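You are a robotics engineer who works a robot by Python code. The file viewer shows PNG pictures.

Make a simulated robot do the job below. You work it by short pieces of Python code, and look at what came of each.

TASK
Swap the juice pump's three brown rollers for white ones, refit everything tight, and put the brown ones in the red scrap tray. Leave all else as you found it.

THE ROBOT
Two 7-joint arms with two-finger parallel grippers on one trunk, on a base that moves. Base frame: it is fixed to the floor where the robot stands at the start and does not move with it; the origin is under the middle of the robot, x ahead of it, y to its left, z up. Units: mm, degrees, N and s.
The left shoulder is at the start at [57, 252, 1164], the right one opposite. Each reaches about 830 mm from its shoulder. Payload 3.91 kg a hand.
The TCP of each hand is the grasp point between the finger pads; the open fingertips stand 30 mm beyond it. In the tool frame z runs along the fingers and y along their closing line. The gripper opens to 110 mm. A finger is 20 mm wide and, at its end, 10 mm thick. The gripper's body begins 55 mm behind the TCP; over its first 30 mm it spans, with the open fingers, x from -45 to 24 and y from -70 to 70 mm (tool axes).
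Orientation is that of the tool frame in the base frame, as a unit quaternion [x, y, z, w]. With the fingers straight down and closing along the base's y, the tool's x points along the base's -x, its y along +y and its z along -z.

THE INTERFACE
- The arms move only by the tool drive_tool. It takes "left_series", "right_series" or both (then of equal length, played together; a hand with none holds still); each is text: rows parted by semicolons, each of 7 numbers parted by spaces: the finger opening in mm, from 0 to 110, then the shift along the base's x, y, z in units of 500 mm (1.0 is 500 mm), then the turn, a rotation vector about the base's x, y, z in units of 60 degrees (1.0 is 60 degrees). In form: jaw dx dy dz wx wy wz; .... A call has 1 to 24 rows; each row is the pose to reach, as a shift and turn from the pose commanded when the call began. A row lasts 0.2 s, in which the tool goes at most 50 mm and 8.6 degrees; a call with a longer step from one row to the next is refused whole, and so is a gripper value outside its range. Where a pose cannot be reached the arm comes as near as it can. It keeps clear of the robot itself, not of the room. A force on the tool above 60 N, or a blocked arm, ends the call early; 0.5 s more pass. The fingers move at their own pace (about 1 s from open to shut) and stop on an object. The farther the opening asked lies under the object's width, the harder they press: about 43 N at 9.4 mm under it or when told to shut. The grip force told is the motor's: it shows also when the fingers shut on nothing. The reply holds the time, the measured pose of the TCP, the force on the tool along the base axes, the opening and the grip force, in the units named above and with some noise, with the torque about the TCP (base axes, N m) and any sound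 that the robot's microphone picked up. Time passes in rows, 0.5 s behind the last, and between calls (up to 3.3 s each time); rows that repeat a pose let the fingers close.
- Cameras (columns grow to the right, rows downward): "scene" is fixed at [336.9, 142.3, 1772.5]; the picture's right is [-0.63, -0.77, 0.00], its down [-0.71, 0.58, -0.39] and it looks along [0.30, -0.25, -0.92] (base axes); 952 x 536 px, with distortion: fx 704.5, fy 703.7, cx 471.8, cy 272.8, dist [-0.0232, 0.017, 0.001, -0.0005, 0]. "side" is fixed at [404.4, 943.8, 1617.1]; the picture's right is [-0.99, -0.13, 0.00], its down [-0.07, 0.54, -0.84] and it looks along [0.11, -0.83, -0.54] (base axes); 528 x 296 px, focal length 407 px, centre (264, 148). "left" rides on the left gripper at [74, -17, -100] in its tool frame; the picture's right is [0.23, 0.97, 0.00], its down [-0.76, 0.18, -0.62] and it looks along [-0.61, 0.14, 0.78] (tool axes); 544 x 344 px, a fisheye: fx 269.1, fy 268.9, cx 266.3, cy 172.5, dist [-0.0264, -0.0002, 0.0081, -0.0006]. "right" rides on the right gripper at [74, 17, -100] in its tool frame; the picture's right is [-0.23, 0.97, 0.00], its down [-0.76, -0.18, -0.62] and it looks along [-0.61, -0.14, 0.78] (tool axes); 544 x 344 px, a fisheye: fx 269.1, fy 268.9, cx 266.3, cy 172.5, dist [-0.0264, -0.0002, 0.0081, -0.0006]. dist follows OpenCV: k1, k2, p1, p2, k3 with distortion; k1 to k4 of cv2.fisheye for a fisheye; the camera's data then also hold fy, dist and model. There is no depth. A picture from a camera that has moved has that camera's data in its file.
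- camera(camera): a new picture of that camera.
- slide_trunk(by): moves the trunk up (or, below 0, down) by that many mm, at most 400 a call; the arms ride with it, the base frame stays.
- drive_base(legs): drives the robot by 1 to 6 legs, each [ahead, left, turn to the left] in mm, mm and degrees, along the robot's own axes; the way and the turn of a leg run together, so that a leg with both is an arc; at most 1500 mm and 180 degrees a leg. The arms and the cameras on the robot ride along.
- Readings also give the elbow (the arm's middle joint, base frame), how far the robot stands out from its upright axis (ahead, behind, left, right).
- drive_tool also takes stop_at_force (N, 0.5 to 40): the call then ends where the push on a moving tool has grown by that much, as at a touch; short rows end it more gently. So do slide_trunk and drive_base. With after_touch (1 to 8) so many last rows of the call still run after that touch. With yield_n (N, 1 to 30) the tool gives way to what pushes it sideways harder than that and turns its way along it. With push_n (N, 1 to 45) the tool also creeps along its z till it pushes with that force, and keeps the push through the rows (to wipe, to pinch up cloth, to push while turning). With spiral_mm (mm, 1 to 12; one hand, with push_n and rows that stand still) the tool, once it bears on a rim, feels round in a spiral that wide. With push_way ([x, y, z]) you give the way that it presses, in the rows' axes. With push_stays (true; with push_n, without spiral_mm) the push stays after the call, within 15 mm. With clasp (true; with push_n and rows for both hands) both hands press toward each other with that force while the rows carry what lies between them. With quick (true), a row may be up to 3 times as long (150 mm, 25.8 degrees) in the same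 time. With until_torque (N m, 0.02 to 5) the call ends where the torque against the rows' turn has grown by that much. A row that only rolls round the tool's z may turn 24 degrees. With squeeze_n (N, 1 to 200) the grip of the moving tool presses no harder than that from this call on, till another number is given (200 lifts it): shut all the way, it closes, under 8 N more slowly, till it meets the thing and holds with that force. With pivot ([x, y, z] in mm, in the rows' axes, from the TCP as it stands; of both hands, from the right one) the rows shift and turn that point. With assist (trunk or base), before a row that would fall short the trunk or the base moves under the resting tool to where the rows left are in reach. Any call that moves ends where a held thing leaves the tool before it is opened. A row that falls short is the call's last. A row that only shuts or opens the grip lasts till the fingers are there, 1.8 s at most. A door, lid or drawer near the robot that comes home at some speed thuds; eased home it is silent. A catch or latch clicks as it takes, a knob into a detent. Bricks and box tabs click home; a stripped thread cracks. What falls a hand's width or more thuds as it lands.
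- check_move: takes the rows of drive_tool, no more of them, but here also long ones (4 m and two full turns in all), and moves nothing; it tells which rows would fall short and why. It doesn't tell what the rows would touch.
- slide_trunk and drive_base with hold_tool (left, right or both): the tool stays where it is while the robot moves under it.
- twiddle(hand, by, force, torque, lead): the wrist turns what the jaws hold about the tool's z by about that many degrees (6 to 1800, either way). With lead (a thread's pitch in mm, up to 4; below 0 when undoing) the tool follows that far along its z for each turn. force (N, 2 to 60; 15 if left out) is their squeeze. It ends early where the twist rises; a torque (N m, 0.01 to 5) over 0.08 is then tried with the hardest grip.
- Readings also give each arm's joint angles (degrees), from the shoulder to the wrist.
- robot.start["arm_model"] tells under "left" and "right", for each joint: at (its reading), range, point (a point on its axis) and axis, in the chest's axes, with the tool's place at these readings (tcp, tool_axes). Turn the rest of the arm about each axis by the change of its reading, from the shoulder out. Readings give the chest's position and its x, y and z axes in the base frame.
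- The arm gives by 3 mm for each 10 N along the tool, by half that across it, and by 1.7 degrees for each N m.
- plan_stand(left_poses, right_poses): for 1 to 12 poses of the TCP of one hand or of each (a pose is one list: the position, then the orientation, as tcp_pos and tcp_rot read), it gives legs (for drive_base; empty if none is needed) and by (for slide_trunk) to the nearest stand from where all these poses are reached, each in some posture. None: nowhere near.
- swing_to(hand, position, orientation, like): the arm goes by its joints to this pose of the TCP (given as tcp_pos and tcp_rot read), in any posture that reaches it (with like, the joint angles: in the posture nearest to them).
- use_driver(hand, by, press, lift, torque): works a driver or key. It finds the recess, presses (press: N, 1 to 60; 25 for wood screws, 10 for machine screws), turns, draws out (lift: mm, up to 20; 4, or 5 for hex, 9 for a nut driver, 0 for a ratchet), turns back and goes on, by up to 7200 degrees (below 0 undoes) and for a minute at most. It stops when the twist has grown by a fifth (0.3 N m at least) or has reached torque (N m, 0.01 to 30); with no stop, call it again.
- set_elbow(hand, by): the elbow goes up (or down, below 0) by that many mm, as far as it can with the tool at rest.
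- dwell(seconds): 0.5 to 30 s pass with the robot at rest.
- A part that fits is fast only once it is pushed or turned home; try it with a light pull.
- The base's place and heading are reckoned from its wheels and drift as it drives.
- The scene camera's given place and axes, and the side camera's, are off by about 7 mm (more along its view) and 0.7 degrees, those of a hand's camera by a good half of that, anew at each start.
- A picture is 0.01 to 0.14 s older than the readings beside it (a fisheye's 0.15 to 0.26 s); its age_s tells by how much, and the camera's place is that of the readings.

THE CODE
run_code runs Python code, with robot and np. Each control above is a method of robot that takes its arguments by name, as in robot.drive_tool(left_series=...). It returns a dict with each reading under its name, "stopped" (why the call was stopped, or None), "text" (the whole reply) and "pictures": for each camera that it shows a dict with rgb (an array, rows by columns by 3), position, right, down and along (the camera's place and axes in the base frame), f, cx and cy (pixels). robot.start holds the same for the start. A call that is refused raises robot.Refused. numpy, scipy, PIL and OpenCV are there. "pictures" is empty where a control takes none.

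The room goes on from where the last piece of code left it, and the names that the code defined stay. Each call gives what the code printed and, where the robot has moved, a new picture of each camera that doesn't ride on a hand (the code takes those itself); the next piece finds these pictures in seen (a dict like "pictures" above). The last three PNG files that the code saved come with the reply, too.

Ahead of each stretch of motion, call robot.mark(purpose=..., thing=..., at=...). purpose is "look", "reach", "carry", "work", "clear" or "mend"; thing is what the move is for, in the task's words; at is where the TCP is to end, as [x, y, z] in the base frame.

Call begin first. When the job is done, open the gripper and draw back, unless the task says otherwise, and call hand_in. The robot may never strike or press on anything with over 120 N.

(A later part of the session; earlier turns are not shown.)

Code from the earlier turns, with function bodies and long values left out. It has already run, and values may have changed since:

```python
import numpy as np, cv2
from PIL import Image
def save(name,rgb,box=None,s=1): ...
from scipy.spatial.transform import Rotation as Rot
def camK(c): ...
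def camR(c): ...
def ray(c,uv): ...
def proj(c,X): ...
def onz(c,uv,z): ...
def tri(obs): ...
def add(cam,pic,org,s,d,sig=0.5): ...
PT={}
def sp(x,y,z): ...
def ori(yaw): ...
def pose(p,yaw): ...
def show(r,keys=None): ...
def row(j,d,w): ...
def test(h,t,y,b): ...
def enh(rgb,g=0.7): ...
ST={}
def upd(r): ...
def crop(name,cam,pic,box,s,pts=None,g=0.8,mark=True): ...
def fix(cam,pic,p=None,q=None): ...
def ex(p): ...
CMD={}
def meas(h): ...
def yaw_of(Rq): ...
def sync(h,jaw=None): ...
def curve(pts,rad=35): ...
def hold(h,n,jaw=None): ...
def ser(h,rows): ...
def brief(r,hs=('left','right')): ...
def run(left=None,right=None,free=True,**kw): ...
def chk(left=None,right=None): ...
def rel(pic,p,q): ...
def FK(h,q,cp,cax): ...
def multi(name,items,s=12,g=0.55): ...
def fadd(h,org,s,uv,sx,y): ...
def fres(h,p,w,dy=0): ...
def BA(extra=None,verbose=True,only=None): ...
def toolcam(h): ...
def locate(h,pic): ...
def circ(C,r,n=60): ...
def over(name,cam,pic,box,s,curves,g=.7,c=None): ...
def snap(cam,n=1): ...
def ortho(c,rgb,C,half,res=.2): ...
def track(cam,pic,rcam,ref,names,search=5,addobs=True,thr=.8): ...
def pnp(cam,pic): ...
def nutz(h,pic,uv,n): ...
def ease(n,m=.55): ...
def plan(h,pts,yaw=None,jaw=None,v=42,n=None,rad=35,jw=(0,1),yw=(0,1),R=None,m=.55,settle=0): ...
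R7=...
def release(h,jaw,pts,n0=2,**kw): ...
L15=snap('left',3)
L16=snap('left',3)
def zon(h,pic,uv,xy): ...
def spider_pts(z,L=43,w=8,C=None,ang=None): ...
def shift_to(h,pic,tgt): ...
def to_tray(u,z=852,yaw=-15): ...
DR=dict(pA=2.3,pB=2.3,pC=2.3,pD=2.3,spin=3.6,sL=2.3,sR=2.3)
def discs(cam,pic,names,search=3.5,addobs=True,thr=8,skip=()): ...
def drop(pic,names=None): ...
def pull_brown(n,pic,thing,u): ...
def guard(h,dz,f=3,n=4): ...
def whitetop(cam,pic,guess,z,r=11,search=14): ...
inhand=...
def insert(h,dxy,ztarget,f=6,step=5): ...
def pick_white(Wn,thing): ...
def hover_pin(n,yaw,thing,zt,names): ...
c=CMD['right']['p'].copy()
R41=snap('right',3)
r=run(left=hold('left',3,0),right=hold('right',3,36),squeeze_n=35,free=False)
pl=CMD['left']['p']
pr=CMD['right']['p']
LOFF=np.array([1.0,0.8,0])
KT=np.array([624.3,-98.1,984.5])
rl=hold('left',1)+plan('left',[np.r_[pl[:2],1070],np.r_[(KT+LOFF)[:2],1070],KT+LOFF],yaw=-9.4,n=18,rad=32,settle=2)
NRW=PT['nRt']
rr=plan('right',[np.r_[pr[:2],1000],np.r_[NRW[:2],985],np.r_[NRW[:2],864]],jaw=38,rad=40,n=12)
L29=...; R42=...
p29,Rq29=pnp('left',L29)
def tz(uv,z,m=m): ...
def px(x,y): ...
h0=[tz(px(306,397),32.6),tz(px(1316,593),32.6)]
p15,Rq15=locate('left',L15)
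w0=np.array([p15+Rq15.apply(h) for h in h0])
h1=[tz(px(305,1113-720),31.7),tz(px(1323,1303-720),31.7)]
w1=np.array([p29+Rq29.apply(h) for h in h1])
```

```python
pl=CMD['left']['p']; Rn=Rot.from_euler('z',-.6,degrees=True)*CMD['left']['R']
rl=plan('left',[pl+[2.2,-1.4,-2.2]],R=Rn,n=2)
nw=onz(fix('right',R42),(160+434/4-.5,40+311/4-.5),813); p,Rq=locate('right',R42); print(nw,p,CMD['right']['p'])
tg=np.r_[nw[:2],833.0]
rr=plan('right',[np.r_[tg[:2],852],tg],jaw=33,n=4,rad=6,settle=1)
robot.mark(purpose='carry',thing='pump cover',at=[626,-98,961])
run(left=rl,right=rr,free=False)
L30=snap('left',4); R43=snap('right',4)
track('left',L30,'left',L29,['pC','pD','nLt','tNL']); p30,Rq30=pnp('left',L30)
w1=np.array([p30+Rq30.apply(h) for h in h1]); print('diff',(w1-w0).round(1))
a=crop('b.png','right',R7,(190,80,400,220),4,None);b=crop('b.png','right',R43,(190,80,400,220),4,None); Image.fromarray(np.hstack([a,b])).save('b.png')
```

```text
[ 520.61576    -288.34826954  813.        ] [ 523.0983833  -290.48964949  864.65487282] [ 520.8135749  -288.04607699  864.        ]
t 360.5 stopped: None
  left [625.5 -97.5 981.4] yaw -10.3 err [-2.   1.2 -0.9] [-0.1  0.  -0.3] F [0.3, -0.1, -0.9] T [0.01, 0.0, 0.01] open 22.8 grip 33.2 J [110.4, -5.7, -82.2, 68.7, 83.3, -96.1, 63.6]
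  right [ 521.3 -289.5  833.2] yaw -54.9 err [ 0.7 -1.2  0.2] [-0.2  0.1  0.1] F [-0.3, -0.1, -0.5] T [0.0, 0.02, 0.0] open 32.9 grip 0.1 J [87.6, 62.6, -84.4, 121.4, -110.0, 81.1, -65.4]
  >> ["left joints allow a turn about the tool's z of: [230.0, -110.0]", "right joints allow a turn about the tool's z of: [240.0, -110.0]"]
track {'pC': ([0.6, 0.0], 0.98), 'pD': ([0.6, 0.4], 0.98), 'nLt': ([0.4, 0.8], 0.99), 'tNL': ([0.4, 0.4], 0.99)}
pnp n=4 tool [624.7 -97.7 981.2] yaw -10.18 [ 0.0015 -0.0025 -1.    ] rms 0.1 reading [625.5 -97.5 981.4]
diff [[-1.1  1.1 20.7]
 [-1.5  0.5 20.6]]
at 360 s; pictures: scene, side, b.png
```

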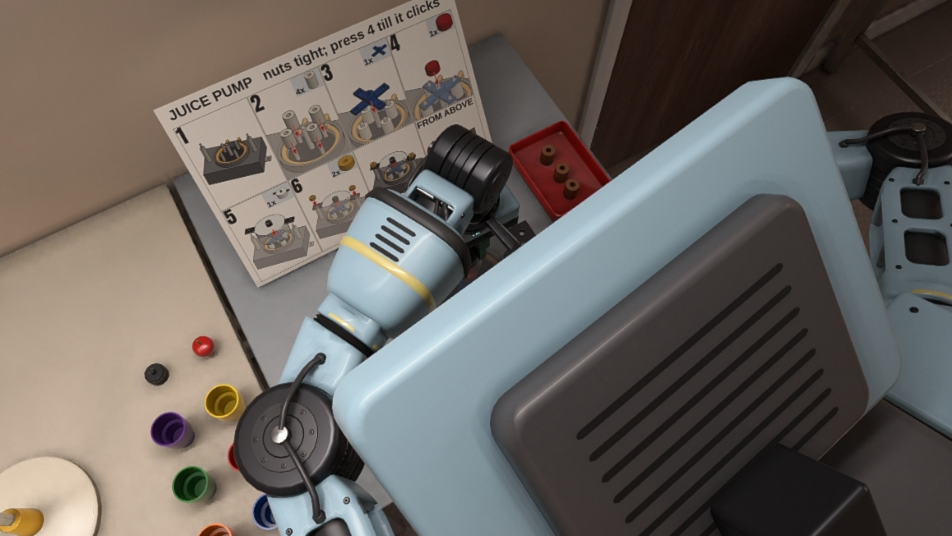

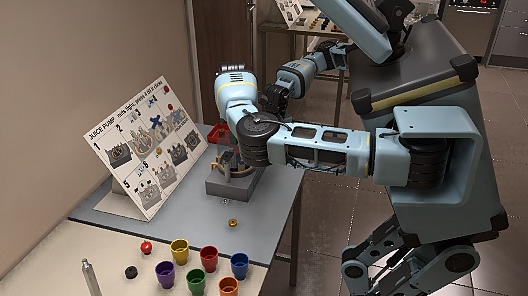

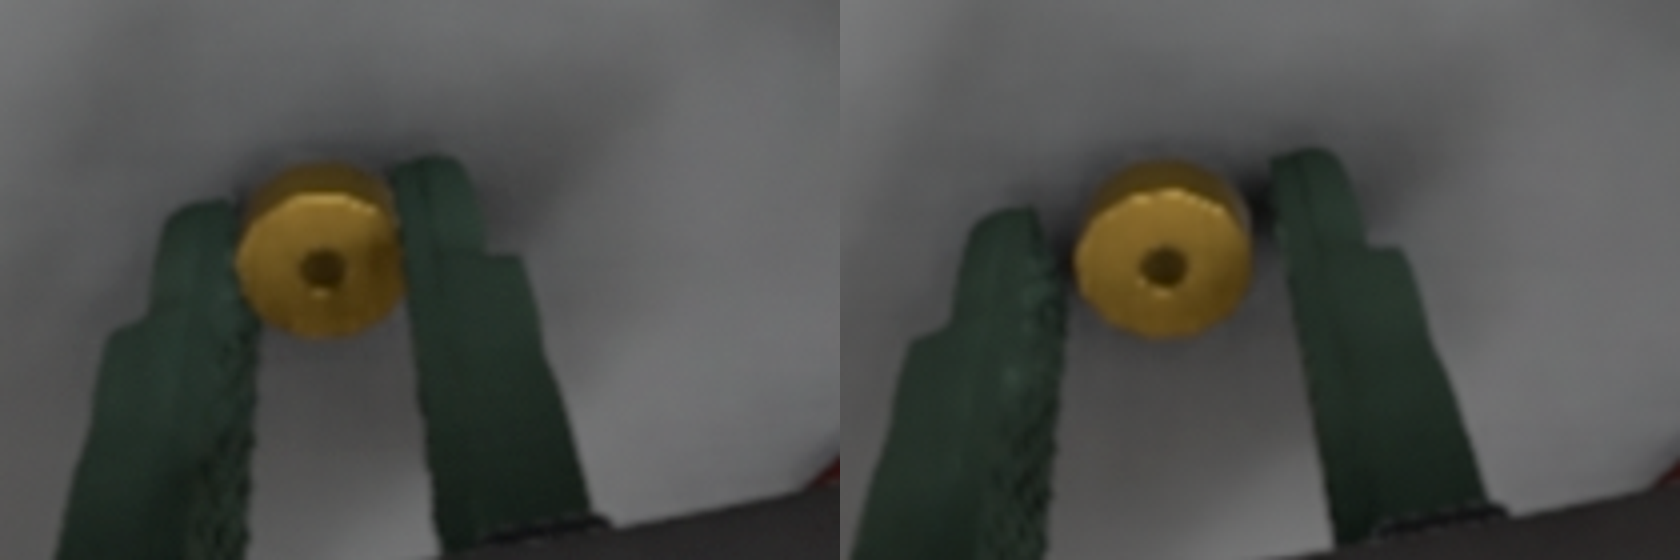

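```python
r=insert('left',[1.2,-.7],957,f=5,step=2.8)
L31=snap('left',4)
track('left',L31,'left',L15,['pC','pD','nLt','tNL']); p31,Rq31=pnp('left',L31)
a=crop('a.png','left',L15,(60,10,460,190),4,None);b=crop('a.png','left',L31,(60,10,460,190),4,None); Image.fromarray(np.vstack([a,b])).save('a.png')
```

```text
t 361.9 stopped: stopped in row 5 (left hand): the force on the tool changed by as much as was asked; the commanded pose now lies on the row's line, as far along as the tool got
  left [628.1 -98.9 973.8] yaw -10.3 err [-0.6  0.5 16.8] [-0.1  0.2 -0.3] F [-3.6, 1.6, -1.3] T [0.03, 0.07, -0.01] open 22.8 grip 34.0 J [109.7, -6.2, -82.5, 67.6, 82.8, -95.6, 62.9]
  >> ["left joints allow a turn about the tool's z of: [230.0, -110.0]", "stopped in row 5 (left hand): the force on the tool changed by as much as was asked; the commanded pose now lies on the row's line, as far along as the tool got"]
track {'pC': ([0.2, 0.2], 0.99), 'pD': ([0.2, 0.2], 0.99), 'nLt': ([0.0, 0.2], 0.98), 'tNL': ([0.4, 0.4], 0.98)}
pnp n=4 tool [626.8 -99.2 973.8] yaw -10.29 [-0.0042 -0.0024 -1.    ] rms 0.11 reading [628.1 -98.9 973.8]
at 362 s; pictures: scene, side, a.png
```

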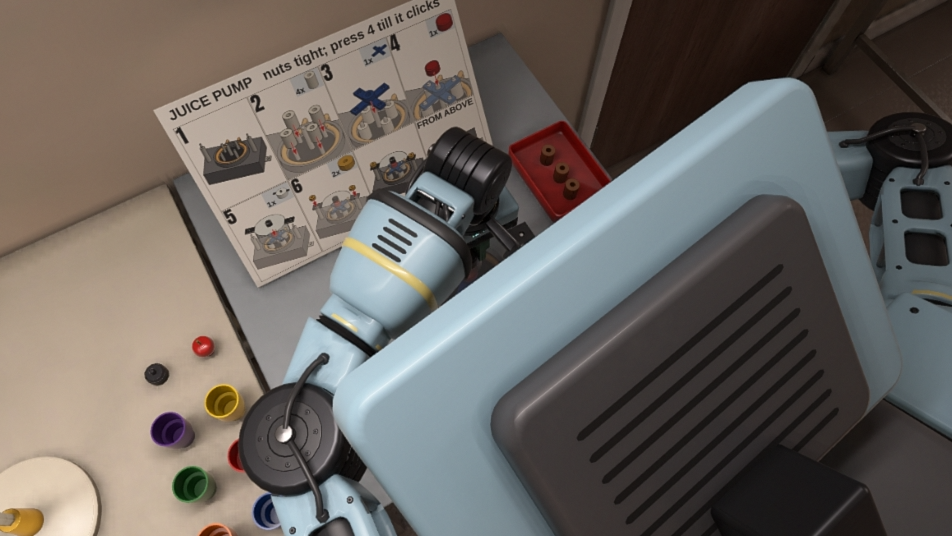

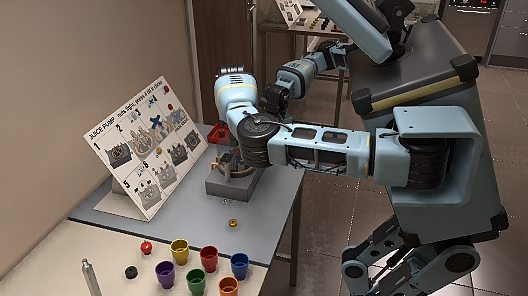

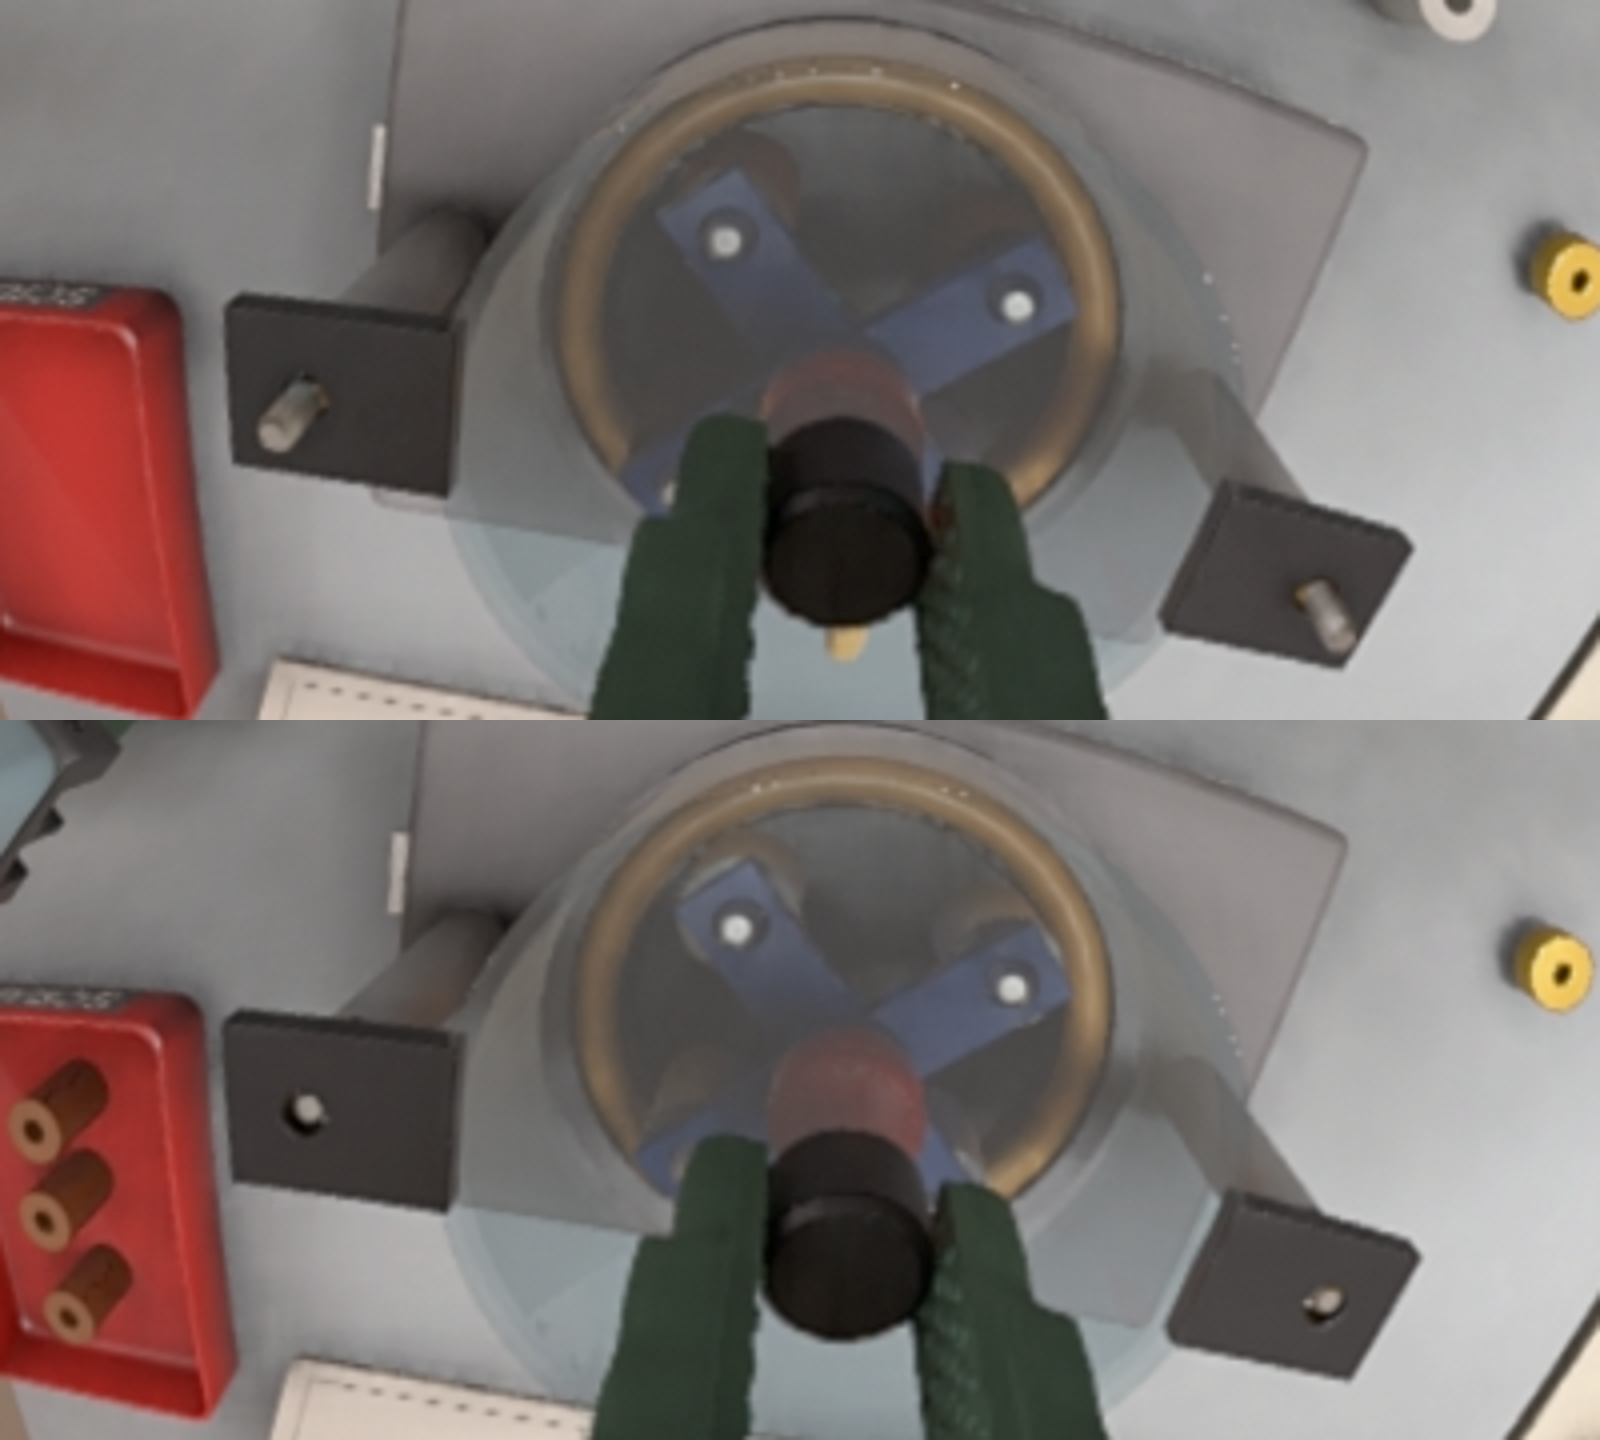

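```python
import inspect
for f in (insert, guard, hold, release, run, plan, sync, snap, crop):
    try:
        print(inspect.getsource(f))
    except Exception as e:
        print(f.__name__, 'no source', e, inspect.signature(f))
print(CMD['left'], CMD['right'])
print(meas('left'), meas('right'))
p=snap('left','Lnow')
```

```text
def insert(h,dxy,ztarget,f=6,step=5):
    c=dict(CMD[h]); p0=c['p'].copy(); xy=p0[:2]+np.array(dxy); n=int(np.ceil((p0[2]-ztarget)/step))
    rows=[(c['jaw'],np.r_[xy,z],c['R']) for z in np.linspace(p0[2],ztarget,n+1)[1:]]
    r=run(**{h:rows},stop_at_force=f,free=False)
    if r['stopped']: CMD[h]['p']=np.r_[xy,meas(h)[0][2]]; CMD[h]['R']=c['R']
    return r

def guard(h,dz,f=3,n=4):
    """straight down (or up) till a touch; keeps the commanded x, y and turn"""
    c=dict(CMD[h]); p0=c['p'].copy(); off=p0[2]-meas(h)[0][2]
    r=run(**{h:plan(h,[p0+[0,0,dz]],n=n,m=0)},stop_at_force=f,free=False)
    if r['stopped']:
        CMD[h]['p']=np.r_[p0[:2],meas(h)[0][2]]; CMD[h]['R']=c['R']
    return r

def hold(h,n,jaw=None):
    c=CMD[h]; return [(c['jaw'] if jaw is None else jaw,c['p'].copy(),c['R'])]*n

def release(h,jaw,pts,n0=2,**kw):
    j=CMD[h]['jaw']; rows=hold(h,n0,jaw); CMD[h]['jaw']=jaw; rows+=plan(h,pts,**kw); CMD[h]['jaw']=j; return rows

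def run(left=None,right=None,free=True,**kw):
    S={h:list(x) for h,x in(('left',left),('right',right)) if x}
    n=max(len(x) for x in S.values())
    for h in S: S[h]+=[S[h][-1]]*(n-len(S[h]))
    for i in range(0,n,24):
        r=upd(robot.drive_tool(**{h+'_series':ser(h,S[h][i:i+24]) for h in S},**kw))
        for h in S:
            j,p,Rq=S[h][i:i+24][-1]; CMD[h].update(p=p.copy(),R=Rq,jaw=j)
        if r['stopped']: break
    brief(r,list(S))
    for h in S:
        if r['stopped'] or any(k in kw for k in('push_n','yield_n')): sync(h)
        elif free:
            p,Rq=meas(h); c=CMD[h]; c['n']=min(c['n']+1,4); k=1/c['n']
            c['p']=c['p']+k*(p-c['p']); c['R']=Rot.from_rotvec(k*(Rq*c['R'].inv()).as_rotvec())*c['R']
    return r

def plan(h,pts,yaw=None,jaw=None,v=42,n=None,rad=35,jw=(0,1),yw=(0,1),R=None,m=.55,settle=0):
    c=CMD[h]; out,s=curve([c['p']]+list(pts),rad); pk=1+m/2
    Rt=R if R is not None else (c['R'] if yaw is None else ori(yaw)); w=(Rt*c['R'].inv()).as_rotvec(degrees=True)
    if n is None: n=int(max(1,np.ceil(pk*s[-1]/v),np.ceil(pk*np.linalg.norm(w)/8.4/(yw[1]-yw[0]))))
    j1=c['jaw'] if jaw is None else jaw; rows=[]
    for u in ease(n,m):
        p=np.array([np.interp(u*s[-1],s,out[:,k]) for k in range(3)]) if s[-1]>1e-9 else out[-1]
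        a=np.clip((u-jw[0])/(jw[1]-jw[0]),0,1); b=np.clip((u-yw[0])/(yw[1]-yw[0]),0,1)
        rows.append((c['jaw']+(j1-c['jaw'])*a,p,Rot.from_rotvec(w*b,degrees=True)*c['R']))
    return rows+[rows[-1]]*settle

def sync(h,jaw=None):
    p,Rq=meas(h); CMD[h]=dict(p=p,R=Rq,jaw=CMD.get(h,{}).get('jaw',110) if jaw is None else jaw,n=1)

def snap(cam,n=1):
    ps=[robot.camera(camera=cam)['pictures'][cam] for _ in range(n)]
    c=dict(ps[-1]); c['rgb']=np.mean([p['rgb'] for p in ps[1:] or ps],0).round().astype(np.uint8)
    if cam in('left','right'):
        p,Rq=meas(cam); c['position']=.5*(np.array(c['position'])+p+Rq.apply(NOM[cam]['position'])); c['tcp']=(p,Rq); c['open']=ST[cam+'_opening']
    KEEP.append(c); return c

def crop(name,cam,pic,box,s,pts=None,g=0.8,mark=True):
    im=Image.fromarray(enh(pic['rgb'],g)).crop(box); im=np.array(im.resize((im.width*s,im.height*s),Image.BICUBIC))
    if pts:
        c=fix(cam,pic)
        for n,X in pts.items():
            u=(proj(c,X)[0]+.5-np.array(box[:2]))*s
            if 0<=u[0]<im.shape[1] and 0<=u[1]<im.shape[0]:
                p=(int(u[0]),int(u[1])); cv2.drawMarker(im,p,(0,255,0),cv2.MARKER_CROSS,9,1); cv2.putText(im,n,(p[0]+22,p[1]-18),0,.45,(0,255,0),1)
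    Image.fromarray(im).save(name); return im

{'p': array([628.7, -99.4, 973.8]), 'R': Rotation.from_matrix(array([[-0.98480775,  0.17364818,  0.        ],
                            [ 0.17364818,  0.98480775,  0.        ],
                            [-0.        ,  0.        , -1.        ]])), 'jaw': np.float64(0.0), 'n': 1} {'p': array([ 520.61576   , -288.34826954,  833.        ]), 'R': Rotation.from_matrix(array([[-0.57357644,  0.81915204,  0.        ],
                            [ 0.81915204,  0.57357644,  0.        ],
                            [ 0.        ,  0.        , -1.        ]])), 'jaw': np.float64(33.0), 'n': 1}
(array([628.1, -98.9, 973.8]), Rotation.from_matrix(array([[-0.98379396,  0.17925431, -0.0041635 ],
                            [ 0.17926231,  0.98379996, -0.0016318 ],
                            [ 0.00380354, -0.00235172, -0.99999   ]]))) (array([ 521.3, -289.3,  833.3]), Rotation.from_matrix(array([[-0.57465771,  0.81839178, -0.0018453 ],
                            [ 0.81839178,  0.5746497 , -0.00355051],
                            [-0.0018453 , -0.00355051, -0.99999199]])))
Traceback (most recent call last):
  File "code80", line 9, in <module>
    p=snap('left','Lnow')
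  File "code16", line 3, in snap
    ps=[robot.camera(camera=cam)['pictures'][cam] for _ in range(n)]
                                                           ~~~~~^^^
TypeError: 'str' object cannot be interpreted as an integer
at 362 s; pictures: none, as the robot has not moved
```

```python
Lc=snap('left',3)
crop('a.png','left',Lc,(60,10,460,190),3)
crop('b.png','left',L15,(60,10,460,190),3)
print(ST['left_force'] if 'left_force' in ST else [k for k in ST])
```

```text
['stopped', 'clock', 'left_tcp_pos', 'left_tcp_rot', 'left_wrist_force', 'left_torque', 'left_opening', 'left_finger_force', 'left_joint angles', 'left_elbow', 'right_tcp_pos', 'right_tcp_rot', 'right_wrist_force', 'right_torque', 'right_opening', 'right_finger_force', 'right_joint angles', 'right_elbow', 'trunk travel left (down, up)', 'robot x, y, heading', 'stands out', 'chest position', 'chest axes', "left joints allow a turn about the tool's z of", 'left_mean force', 'right_mean force', 'fingers rolled', 'strokes', "right joints allow a turn about the tool's z of", 'stopped in row 3 (left hand)', 'stopped in row 3 (right hand)', 'stopped in row 6 (left hand)', 'heard', 'stopped in row 5 (right hand)', 'stopped in row 4 (right hand)', 'stopped in row 10 (right hand)', 'stopped in row 11 (right hand)', 'stopped in row 8 (left hand)', 'stopped in row 6 (right hand)', 'stopped in row 5 (left hand)']
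at 362 s; pictures: a.png, b.png
```

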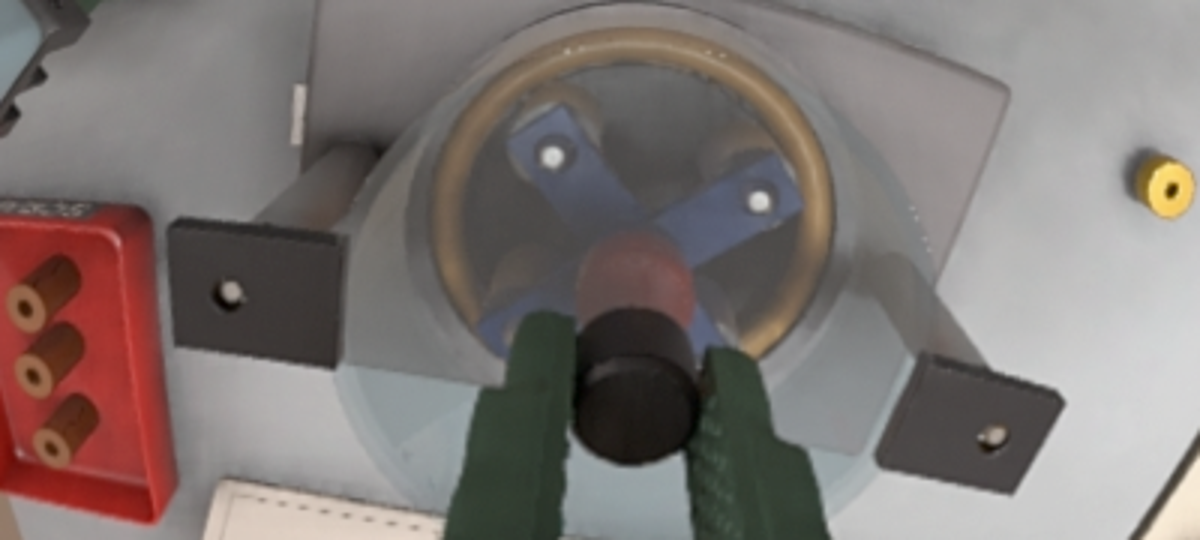

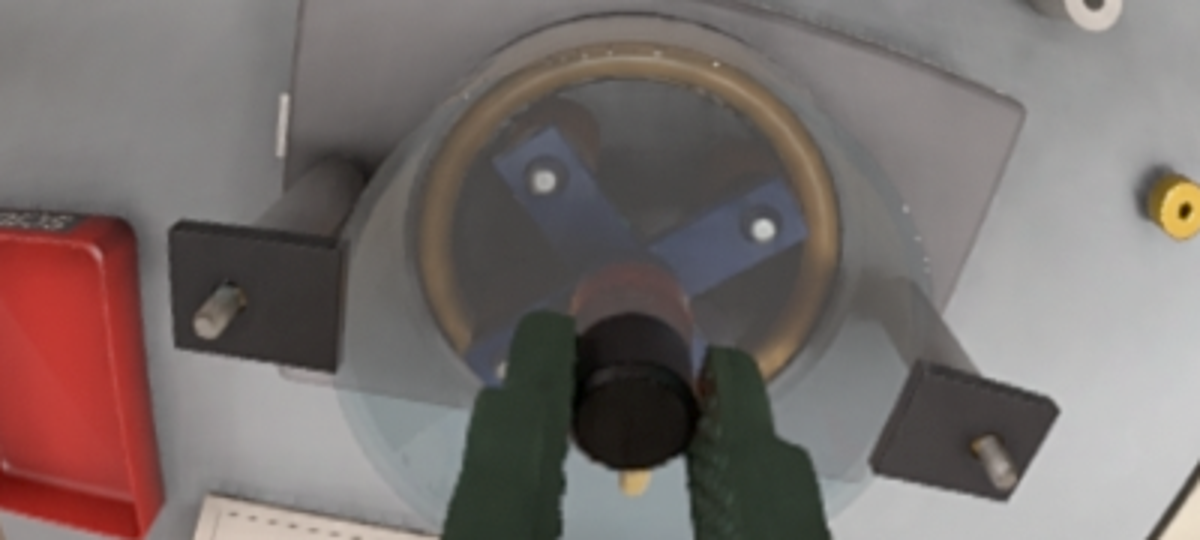

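```python
robot.mark(purpose='carry',thing='pump cover',at=[627.8,-99,961])
r=insert('left',[-0.9,0.4],957,f=7,step=2.8)
print(r['text'])
Lc=snap('left',3)
crop('a.png','left',Lc,(60,10,460,190),3)
```

```text
t 363.5 stopped: stopped in row 5 (left hand): the force on the tool changed by as much as was asked; the commanded pose now lies on the row's line, as far along as the tool got
  left [627.9 -98.5 966.2] yaw -10.3 err [0.1 0.5 9.2] [-0.2  0.2 -0.3] F [0.8, 0.2, -2.3] T [0.03, 0.0, -0.01] open 22.8 grip 33.3 J [108.9, -5.9, -82.7, 68.0, 82.1, -95.1, 63.0]
  >> ["left joints allow a turn about the tool's z of: [230.0, -110.0]", "stopped in row 5 (left hand): the force on the tool changed by as much as was asked; the commanded pose now lies on the row's line, as far along as the tool got"]
clock: 363.5
left_tcp_pos: [627.9, -98.5, 966.2]
left_tcp_rot: [0.09, 0.996, -0.002, -0.002]
left_wrist_force: [0.8, 0.2, -2.3]
left_torque: [0.03, 0.0, -0.01]
left_opening: 22.8
left_finger_force: 33.3
left_joint angles: [108.9, -5.9, -82.7, 68.0, 82.1, -95.1, 63.0]
left_elbow: [511.9, 185.4, 1131.8]
right_tcp_pos: [521.4, -289.4, 833.2]
right_tcp_rot: [0.461, 0.887, -0.002, 0.0]
right_wrist_force: [0.1, -0.1, 0.5]
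right_torque: [-0.01, 0.03, 0.0]
right_opening: 32.9
right_finger_force: 0.1
right_joint angles: [87.7, 62.6, -84.4, 121.4, -110.0, 81.2, -65.4]
right_elbow: [347.6, -536.3, 1083.1]
left joints allow a turn about the tool's z of: [230.0, -110.0]
trunk travel left (down, up): [-422.0, 92.0]
robot x, y, heading: [123.0, -0.3, 0.2]
stands out: [548.0, 281.0, 312.0, 602.0]
chest position: [165.5, -0.3, 1169.2]
chest axes: [[0.9104, -0.0006, -0.4137], [0.0007, 1.0, 0.0], [0.4137, -0.0003, 0.9104]]
stopped in row 5 (left hand): the force on the tool changed by as much as was asked; the commanded pose now lies on the row's line, as far along as the tool got
at 363 s; pictures: scene, side, a.png
```

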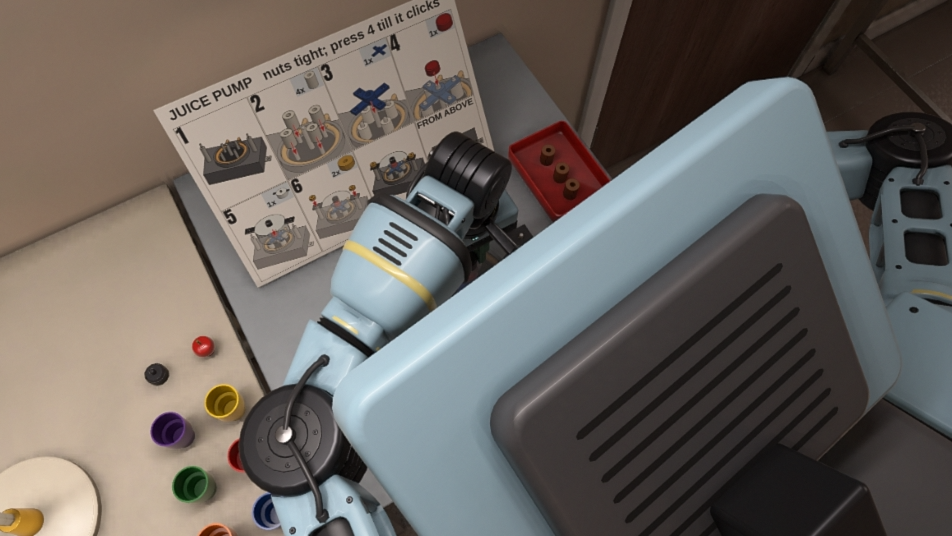

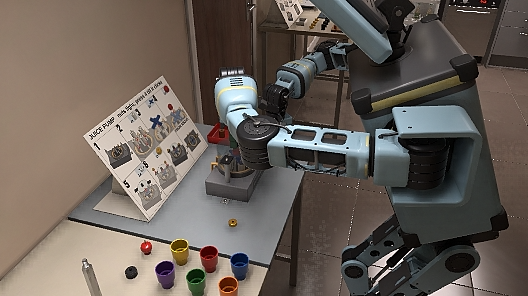

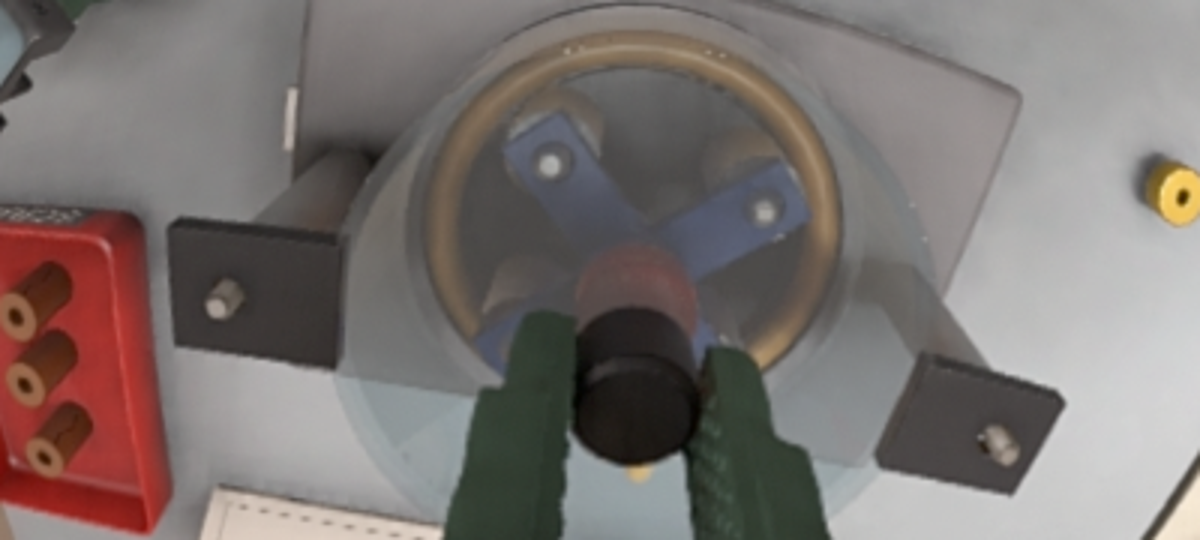

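```python
r=insert('left',[0,0],956,f=7,step=2.2)
Lc=snap('left',3)
crop('a.png','left',Lc,(60,10,460,190),3)
print(L15['tcp'][0])
```

```text
t 365.3 stopped: stopped in row 5 (left hand): the force on the tool changed by as much as was asked; the commanded pose now lies on the row's line, as far along as the tool got
  left [626.3 -97.5 961.5] yaw -10.2 err [-1.5  1.5  5.5] [-0.1  0.  -0.2] F [-0.2, 0.3, 0.2] T [0.01, 0.01, 0.03] open 22.8 grip 33.5 J [108.3, -5.8, -82.9, 68.2, 81.5, -94.7, 63.0]
  >> ["left joints allow a turn about the tool's z of: [230.0, -110.0]", "stopped in row 5 (left hand): the force on the tool changed by as much as was asked; the commanded pose now lies on the row's line, as far along as the tool got"]
[624.3 -98.5 960.4]
at 365 s; pictures: scene, side, a.png
```

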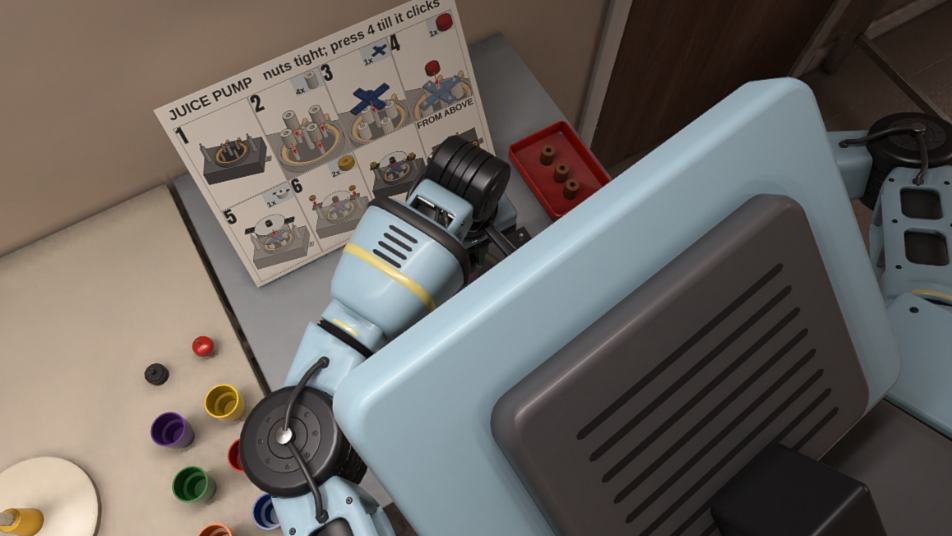

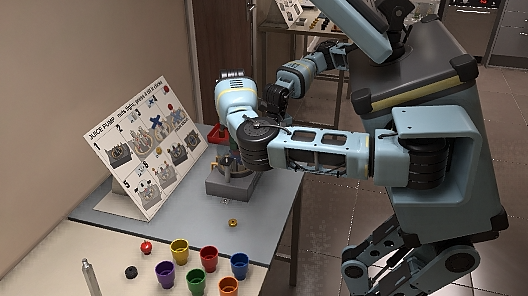

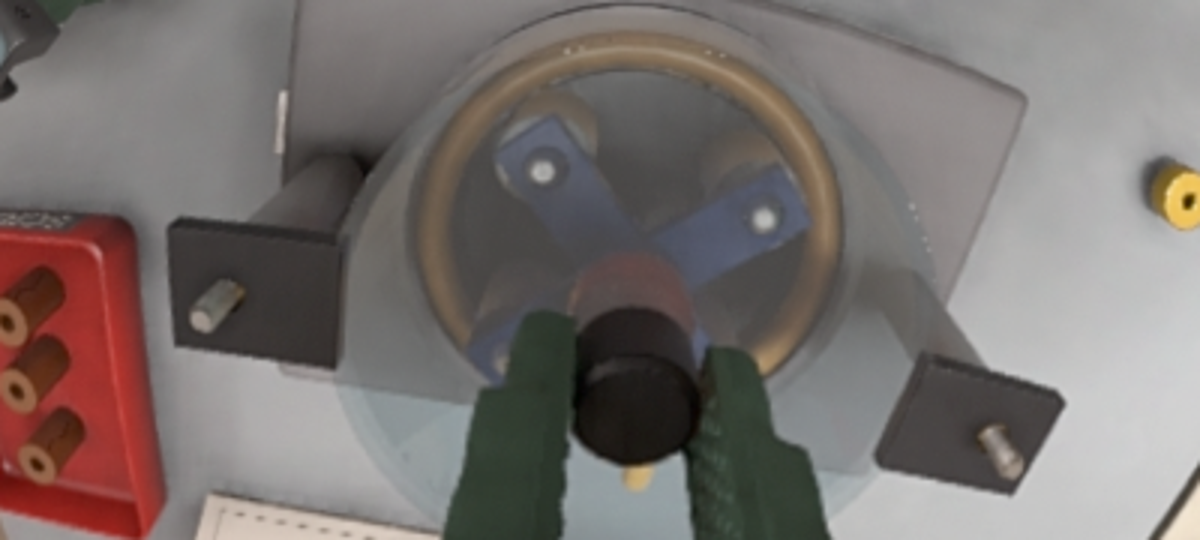

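```python
Rc=snap('right',3)
crop('a.png','right',Rc,(0,0,544,344),2,PT)
print({k:np.round(v,1).tolist() for k,v in PT.items()})
```

```text
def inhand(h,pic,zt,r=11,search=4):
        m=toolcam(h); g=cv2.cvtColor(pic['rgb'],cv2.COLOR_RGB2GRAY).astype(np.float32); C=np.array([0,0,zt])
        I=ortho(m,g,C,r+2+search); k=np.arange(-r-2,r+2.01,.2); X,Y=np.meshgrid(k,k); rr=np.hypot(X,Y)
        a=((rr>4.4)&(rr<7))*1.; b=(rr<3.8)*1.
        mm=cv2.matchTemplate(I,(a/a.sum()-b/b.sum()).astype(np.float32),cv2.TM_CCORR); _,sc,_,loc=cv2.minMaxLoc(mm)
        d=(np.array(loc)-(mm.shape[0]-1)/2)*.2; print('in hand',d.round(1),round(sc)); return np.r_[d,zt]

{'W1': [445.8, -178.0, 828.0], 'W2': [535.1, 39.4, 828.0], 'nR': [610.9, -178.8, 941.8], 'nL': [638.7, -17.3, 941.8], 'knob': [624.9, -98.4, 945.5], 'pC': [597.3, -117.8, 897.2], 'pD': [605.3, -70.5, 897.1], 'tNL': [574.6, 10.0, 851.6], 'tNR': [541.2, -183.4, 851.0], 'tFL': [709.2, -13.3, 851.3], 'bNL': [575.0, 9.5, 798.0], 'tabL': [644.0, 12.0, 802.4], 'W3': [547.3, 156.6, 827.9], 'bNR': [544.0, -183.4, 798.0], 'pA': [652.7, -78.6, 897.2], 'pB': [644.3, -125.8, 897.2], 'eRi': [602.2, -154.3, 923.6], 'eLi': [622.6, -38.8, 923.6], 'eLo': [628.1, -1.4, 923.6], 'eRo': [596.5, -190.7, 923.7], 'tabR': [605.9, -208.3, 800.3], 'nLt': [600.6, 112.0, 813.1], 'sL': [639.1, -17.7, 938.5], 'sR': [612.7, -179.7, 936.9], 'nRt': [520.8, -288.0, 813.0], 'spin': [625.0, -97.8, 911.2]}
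at 365 s; pictures: a.png
```

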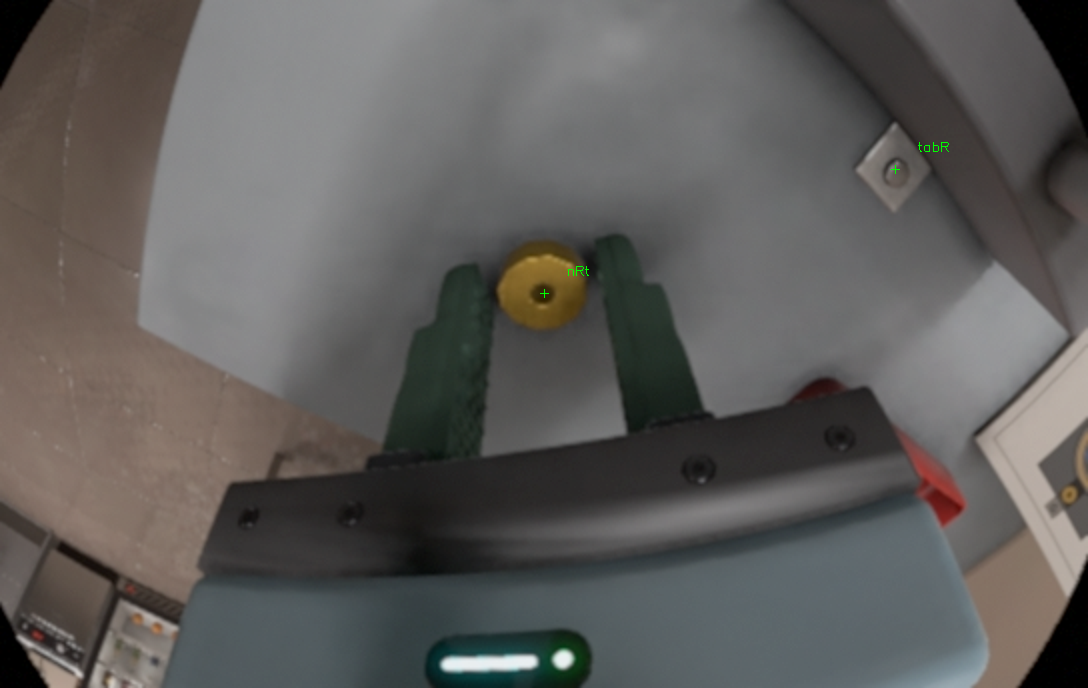

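```python
print(inhand('right',Rc,20.0))
CMD['left']['p'][:2]=[627.0,-98.3]
robot.mark(purpose='carry',thing='right cover nut',at=[611,-179,1004])
Lr=release('left',38,[[627,-98.3,1012],[601.5,112,1012],[601.5,112,866]],n0=4,yaw=-10,jaw=36,rad=45,settle=2)
Rr=hold('right',5,0); CMD['right']['jaw']=0
Rr+=plan('right',[[523,-285,1008],[610.9,-178.8,1004]],n=len(Lr)-5-1,rad=70,settle=1)
CMD['right']['jaw']=33
print(len(Lr),len(Rr))
for a,b in zip(Lr,Rr): print(a[0],a[1].round(0),b[0],b[1].round(0),np.linalg.norm(a[1][:2]-b[1][:2]).round())
print(chk(left=Lr,right=Rr))
```

```text
in hand [1.2 0.4] 36
[ 1.2  0.4 20. ]
Traceback (most recent call last):
  File "code85", line 4, in <module>
    Lr=release('left',38,[[627,-98.3,1012],[601.5,112,1012],[601.5,112,866]],n0=4,yaw=-10,jaw=36,rad=45,settle=2)
TypeError: release() got multiple values for argument 'jaw'
at 365 s; pictures: none, as the robot has not moved
```

```python
Lr=release('left',36,[[627,-98.3,1012],[601.5,112,1012],[601.5,112,866]],n0=4,yaw=-10,rad=45,settle=2)
c0=dict(CMD['right']); 
pg=c0['p']+c0['R'].apply([1.0,0.3,0])
Rr=[(0,pg.copy(),c0['R'])]*5
CMD['right']=dict(c0,p=pg.copy(),jaw=0)
Rr+=plan('right',[[522,-284,1008],[610.9,-178.8,1004]],n=len(Lr)-5-2,rad=70,settle=2)
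CMD['right']=c0
print(len(Lr),len(Rr))
for a,b in zip(Lr,Rr): print(a[0],a[1].round(0),b[0],b[1].round(0),np.linalg.norm(a[1][:2]-b[1][:2]).round())
print(chk(left=Lr,right=Rr))
```

```text
18 18
36 [627. -98. 962.] 0 [ 520. -287.  833.] 217.0
36 [627. -98. 962.] 0 [ 520. -287.  833.] 217.0
36 [627. -98. 962.] 0 [ 520. -287.  833.] 217.0
36 [627. -98. 962.] 0 [ 520. -287.  833.] 217.0
36.0 [627. -98. 980.] 0 [ 520. -287.  833.] 217.0
36.0 [ 626.  -91. 1003.] 0.0 [ 520. -287.  848.] 223.0
36.0 [ 623.  -61. 1012.] 0.0 [ 521. -287.  870.] 247.0
36.0 [ 618.  -26. 1012.] 0.0 [ 521. -286.  897.] 278.0
36.0 [ 614.   12. 1012.] 0.0 [ 521. -286.  927.] 312.0
36.0 [ 609.   52. 1012.] 0.0 [ 523. -283.  959.] 346.0
36.0 [ 604.   91. 1007.] 0.0 [ 532. -272.  989.] 370.0
36.0 [602. 111. 977.] 0.0 [ 550. -251. 1004.] 366.0
36.0 [602. 112. 941.] 0.0 [ 570. -228. 1006.] 341.0
36.0 [602. 112. 910.] 0.0 [ 587. -207. 1005.] 319.0
36.0 [602. 112. 884.] 0.0 [ 601. -191. 1004.] 303.0
36.0 [602. 112. 866.] 0.0 [ 611. -179. 1004.] 291.0
36.0 [602. 112. 866.] 0.0 [ 611. -179. 1004.] 291.0
36.0 [602. 112. 866.] 0.0 [ 611. -179. 1004.] 291.0
check: every row is in reach
True
at 365 s; pictures: scene, side
```

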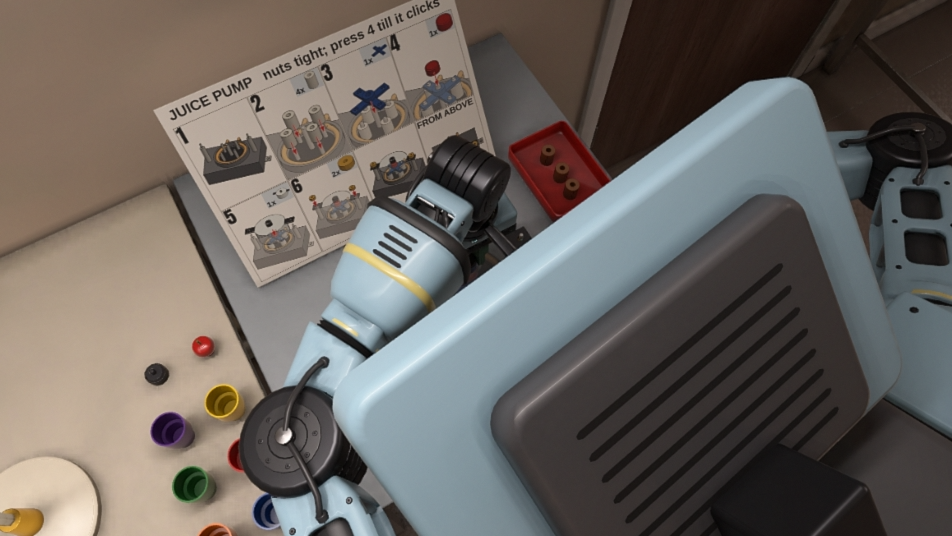

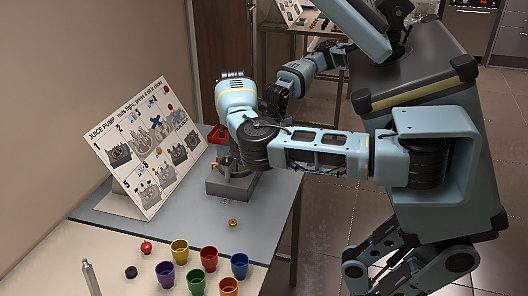

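```python
robot.mark(purpose='carry',thing='right cover nut',at=[611,-179,1004])
r=run(left=Lr,right=Rr,squeeze_n=20)
Rc=snap('right',3); Lc=snap('left',3)
crop('a.png','right',Rc,(120,0,440,220),3,PT)
crop('b.png','left',Lc,(0,0,544,344),2,PT)
```

```text
t 369.0 stopped: None
  left [600.9 110.3 866.7] yaw -10.2 err [-0.6 -1.7  0.7] [-0.1  0.  -0.2] F [0.4, -0.1, 0.0] T [-0.06, 0.0, 0.04] open 35.6 grip 0.1 J [96.4, 30.1, -84.8, 101.5, 74.0, -89.1, 60.6]
  right [ 613.8 -178.9 1003.7] yaw -54.9 err [ 2.9 -0.1 -0.3] [-0.2  0.1  0.1] F [0.6, 0.1, -0.3] T [0.01, -0.01, 0.02] open 22.7 grip 17.1 J [107.4, 38.9, -75.1, 104.7, -92.6, 101.7, -60.2]
  >> ["left joints allow a turn about the tool's z of: [230.0, -120.0]", "right joints allow a turn about the tool's z of: [230.0, -110.0]"]
at 369 s; pictures: scene, side, a.png, b.png
```

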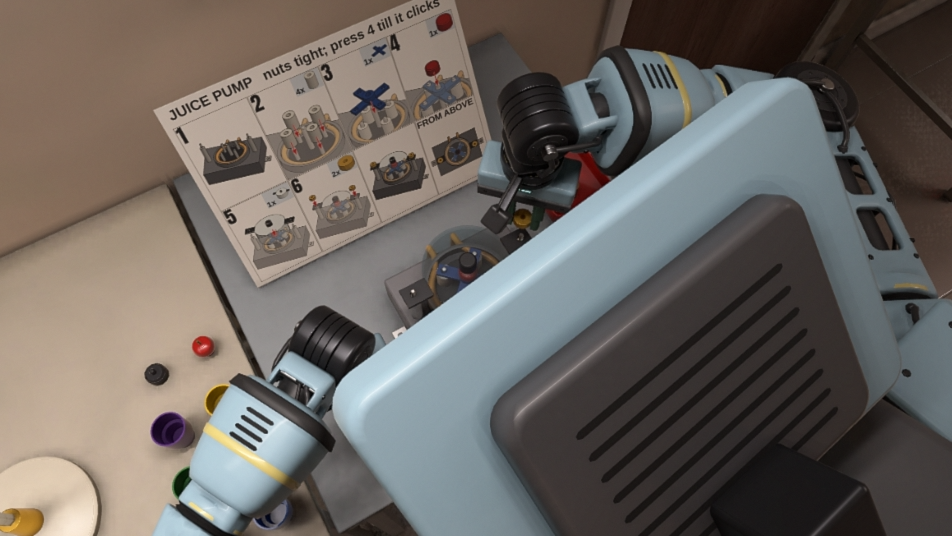

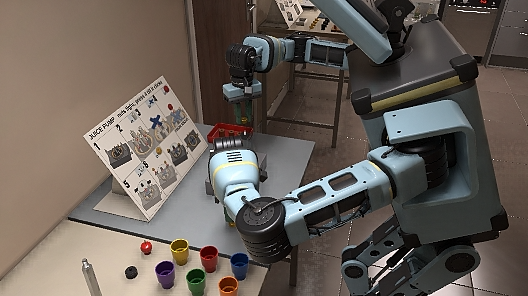

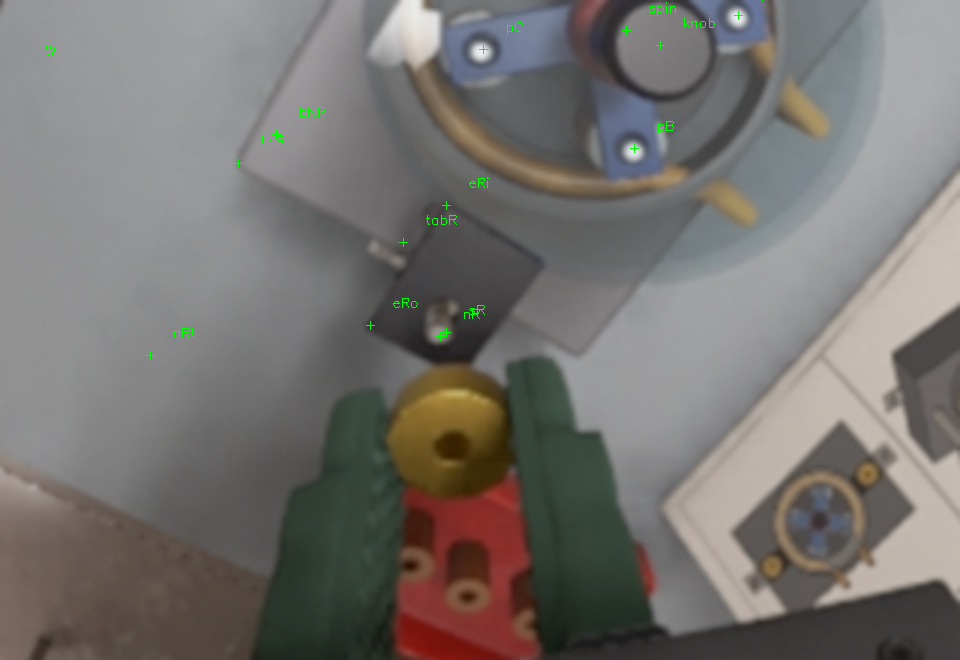

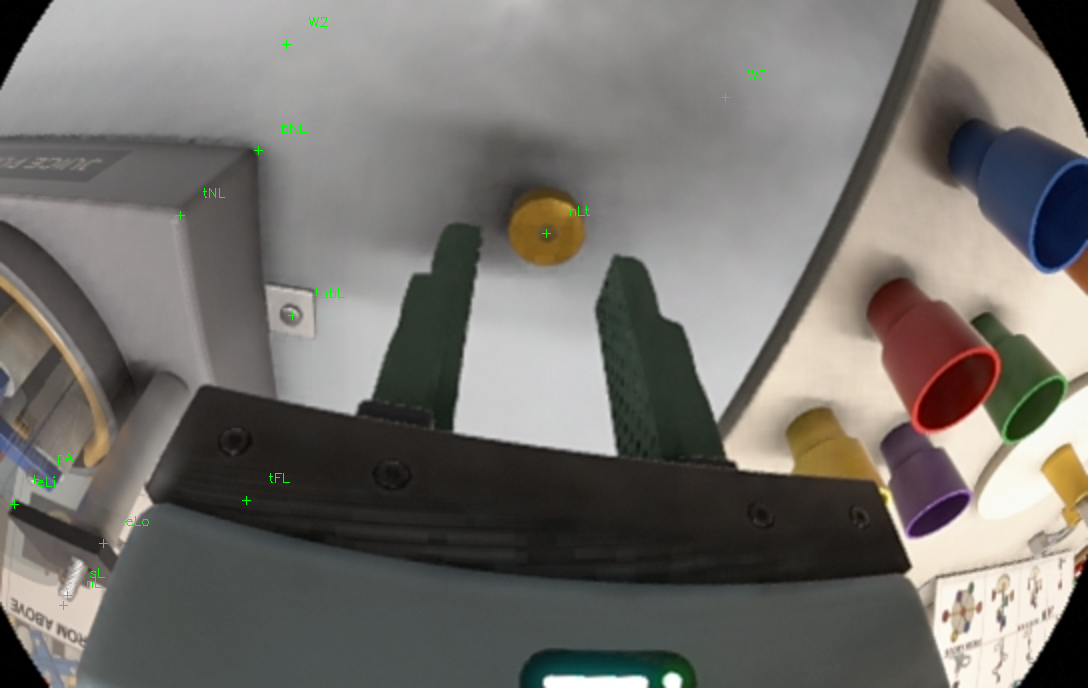

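```python
Rn=Rc; Ln=Lc
print(DR)
discs('right',Rn,['pA','pB','pC'])
add('right',Rn,(120,0),3,{'tNR':(239,166)},1.0)
p,Rq=pnp('right',Rn)
nin=inhand('right',Rn,20.3)
crop('a.png','right',Rn,(240,80,300,175),10,{k:PT[k] for k in('nR','sR')},g=.7)
over('b.png','right',Rn,(240,80,300,175),10,[circ([610.9,-178.8,938.5],3,24),circ([610.9,-178.8,929],3,24)])
print(CMD['right']['p'])
```

```text
{'pA': 2.3, 'pB': 2.3, 'pC': 2.3, 'pD': 2.3, 'spin': 3.6, 'sL': 2.3, 'sR': 2.3}
discs {'pB': ([0.2, -0.8], 106, np.True_), 'pC': ([-0.2, -0.8], 119, np.True_)}
pnp n=3 tool [ 614.1 -178.8 1003.9] yaw -54.97 [-0.0026 -0.0032 -1.    ] rms 0.22 reading [ 613.8 -178.9 1003.7]
in hand [ 0.  -0.2] 28
[ 612.35 -178.85 1003.85]
at 369 s; pictures: a.png, b.png
```

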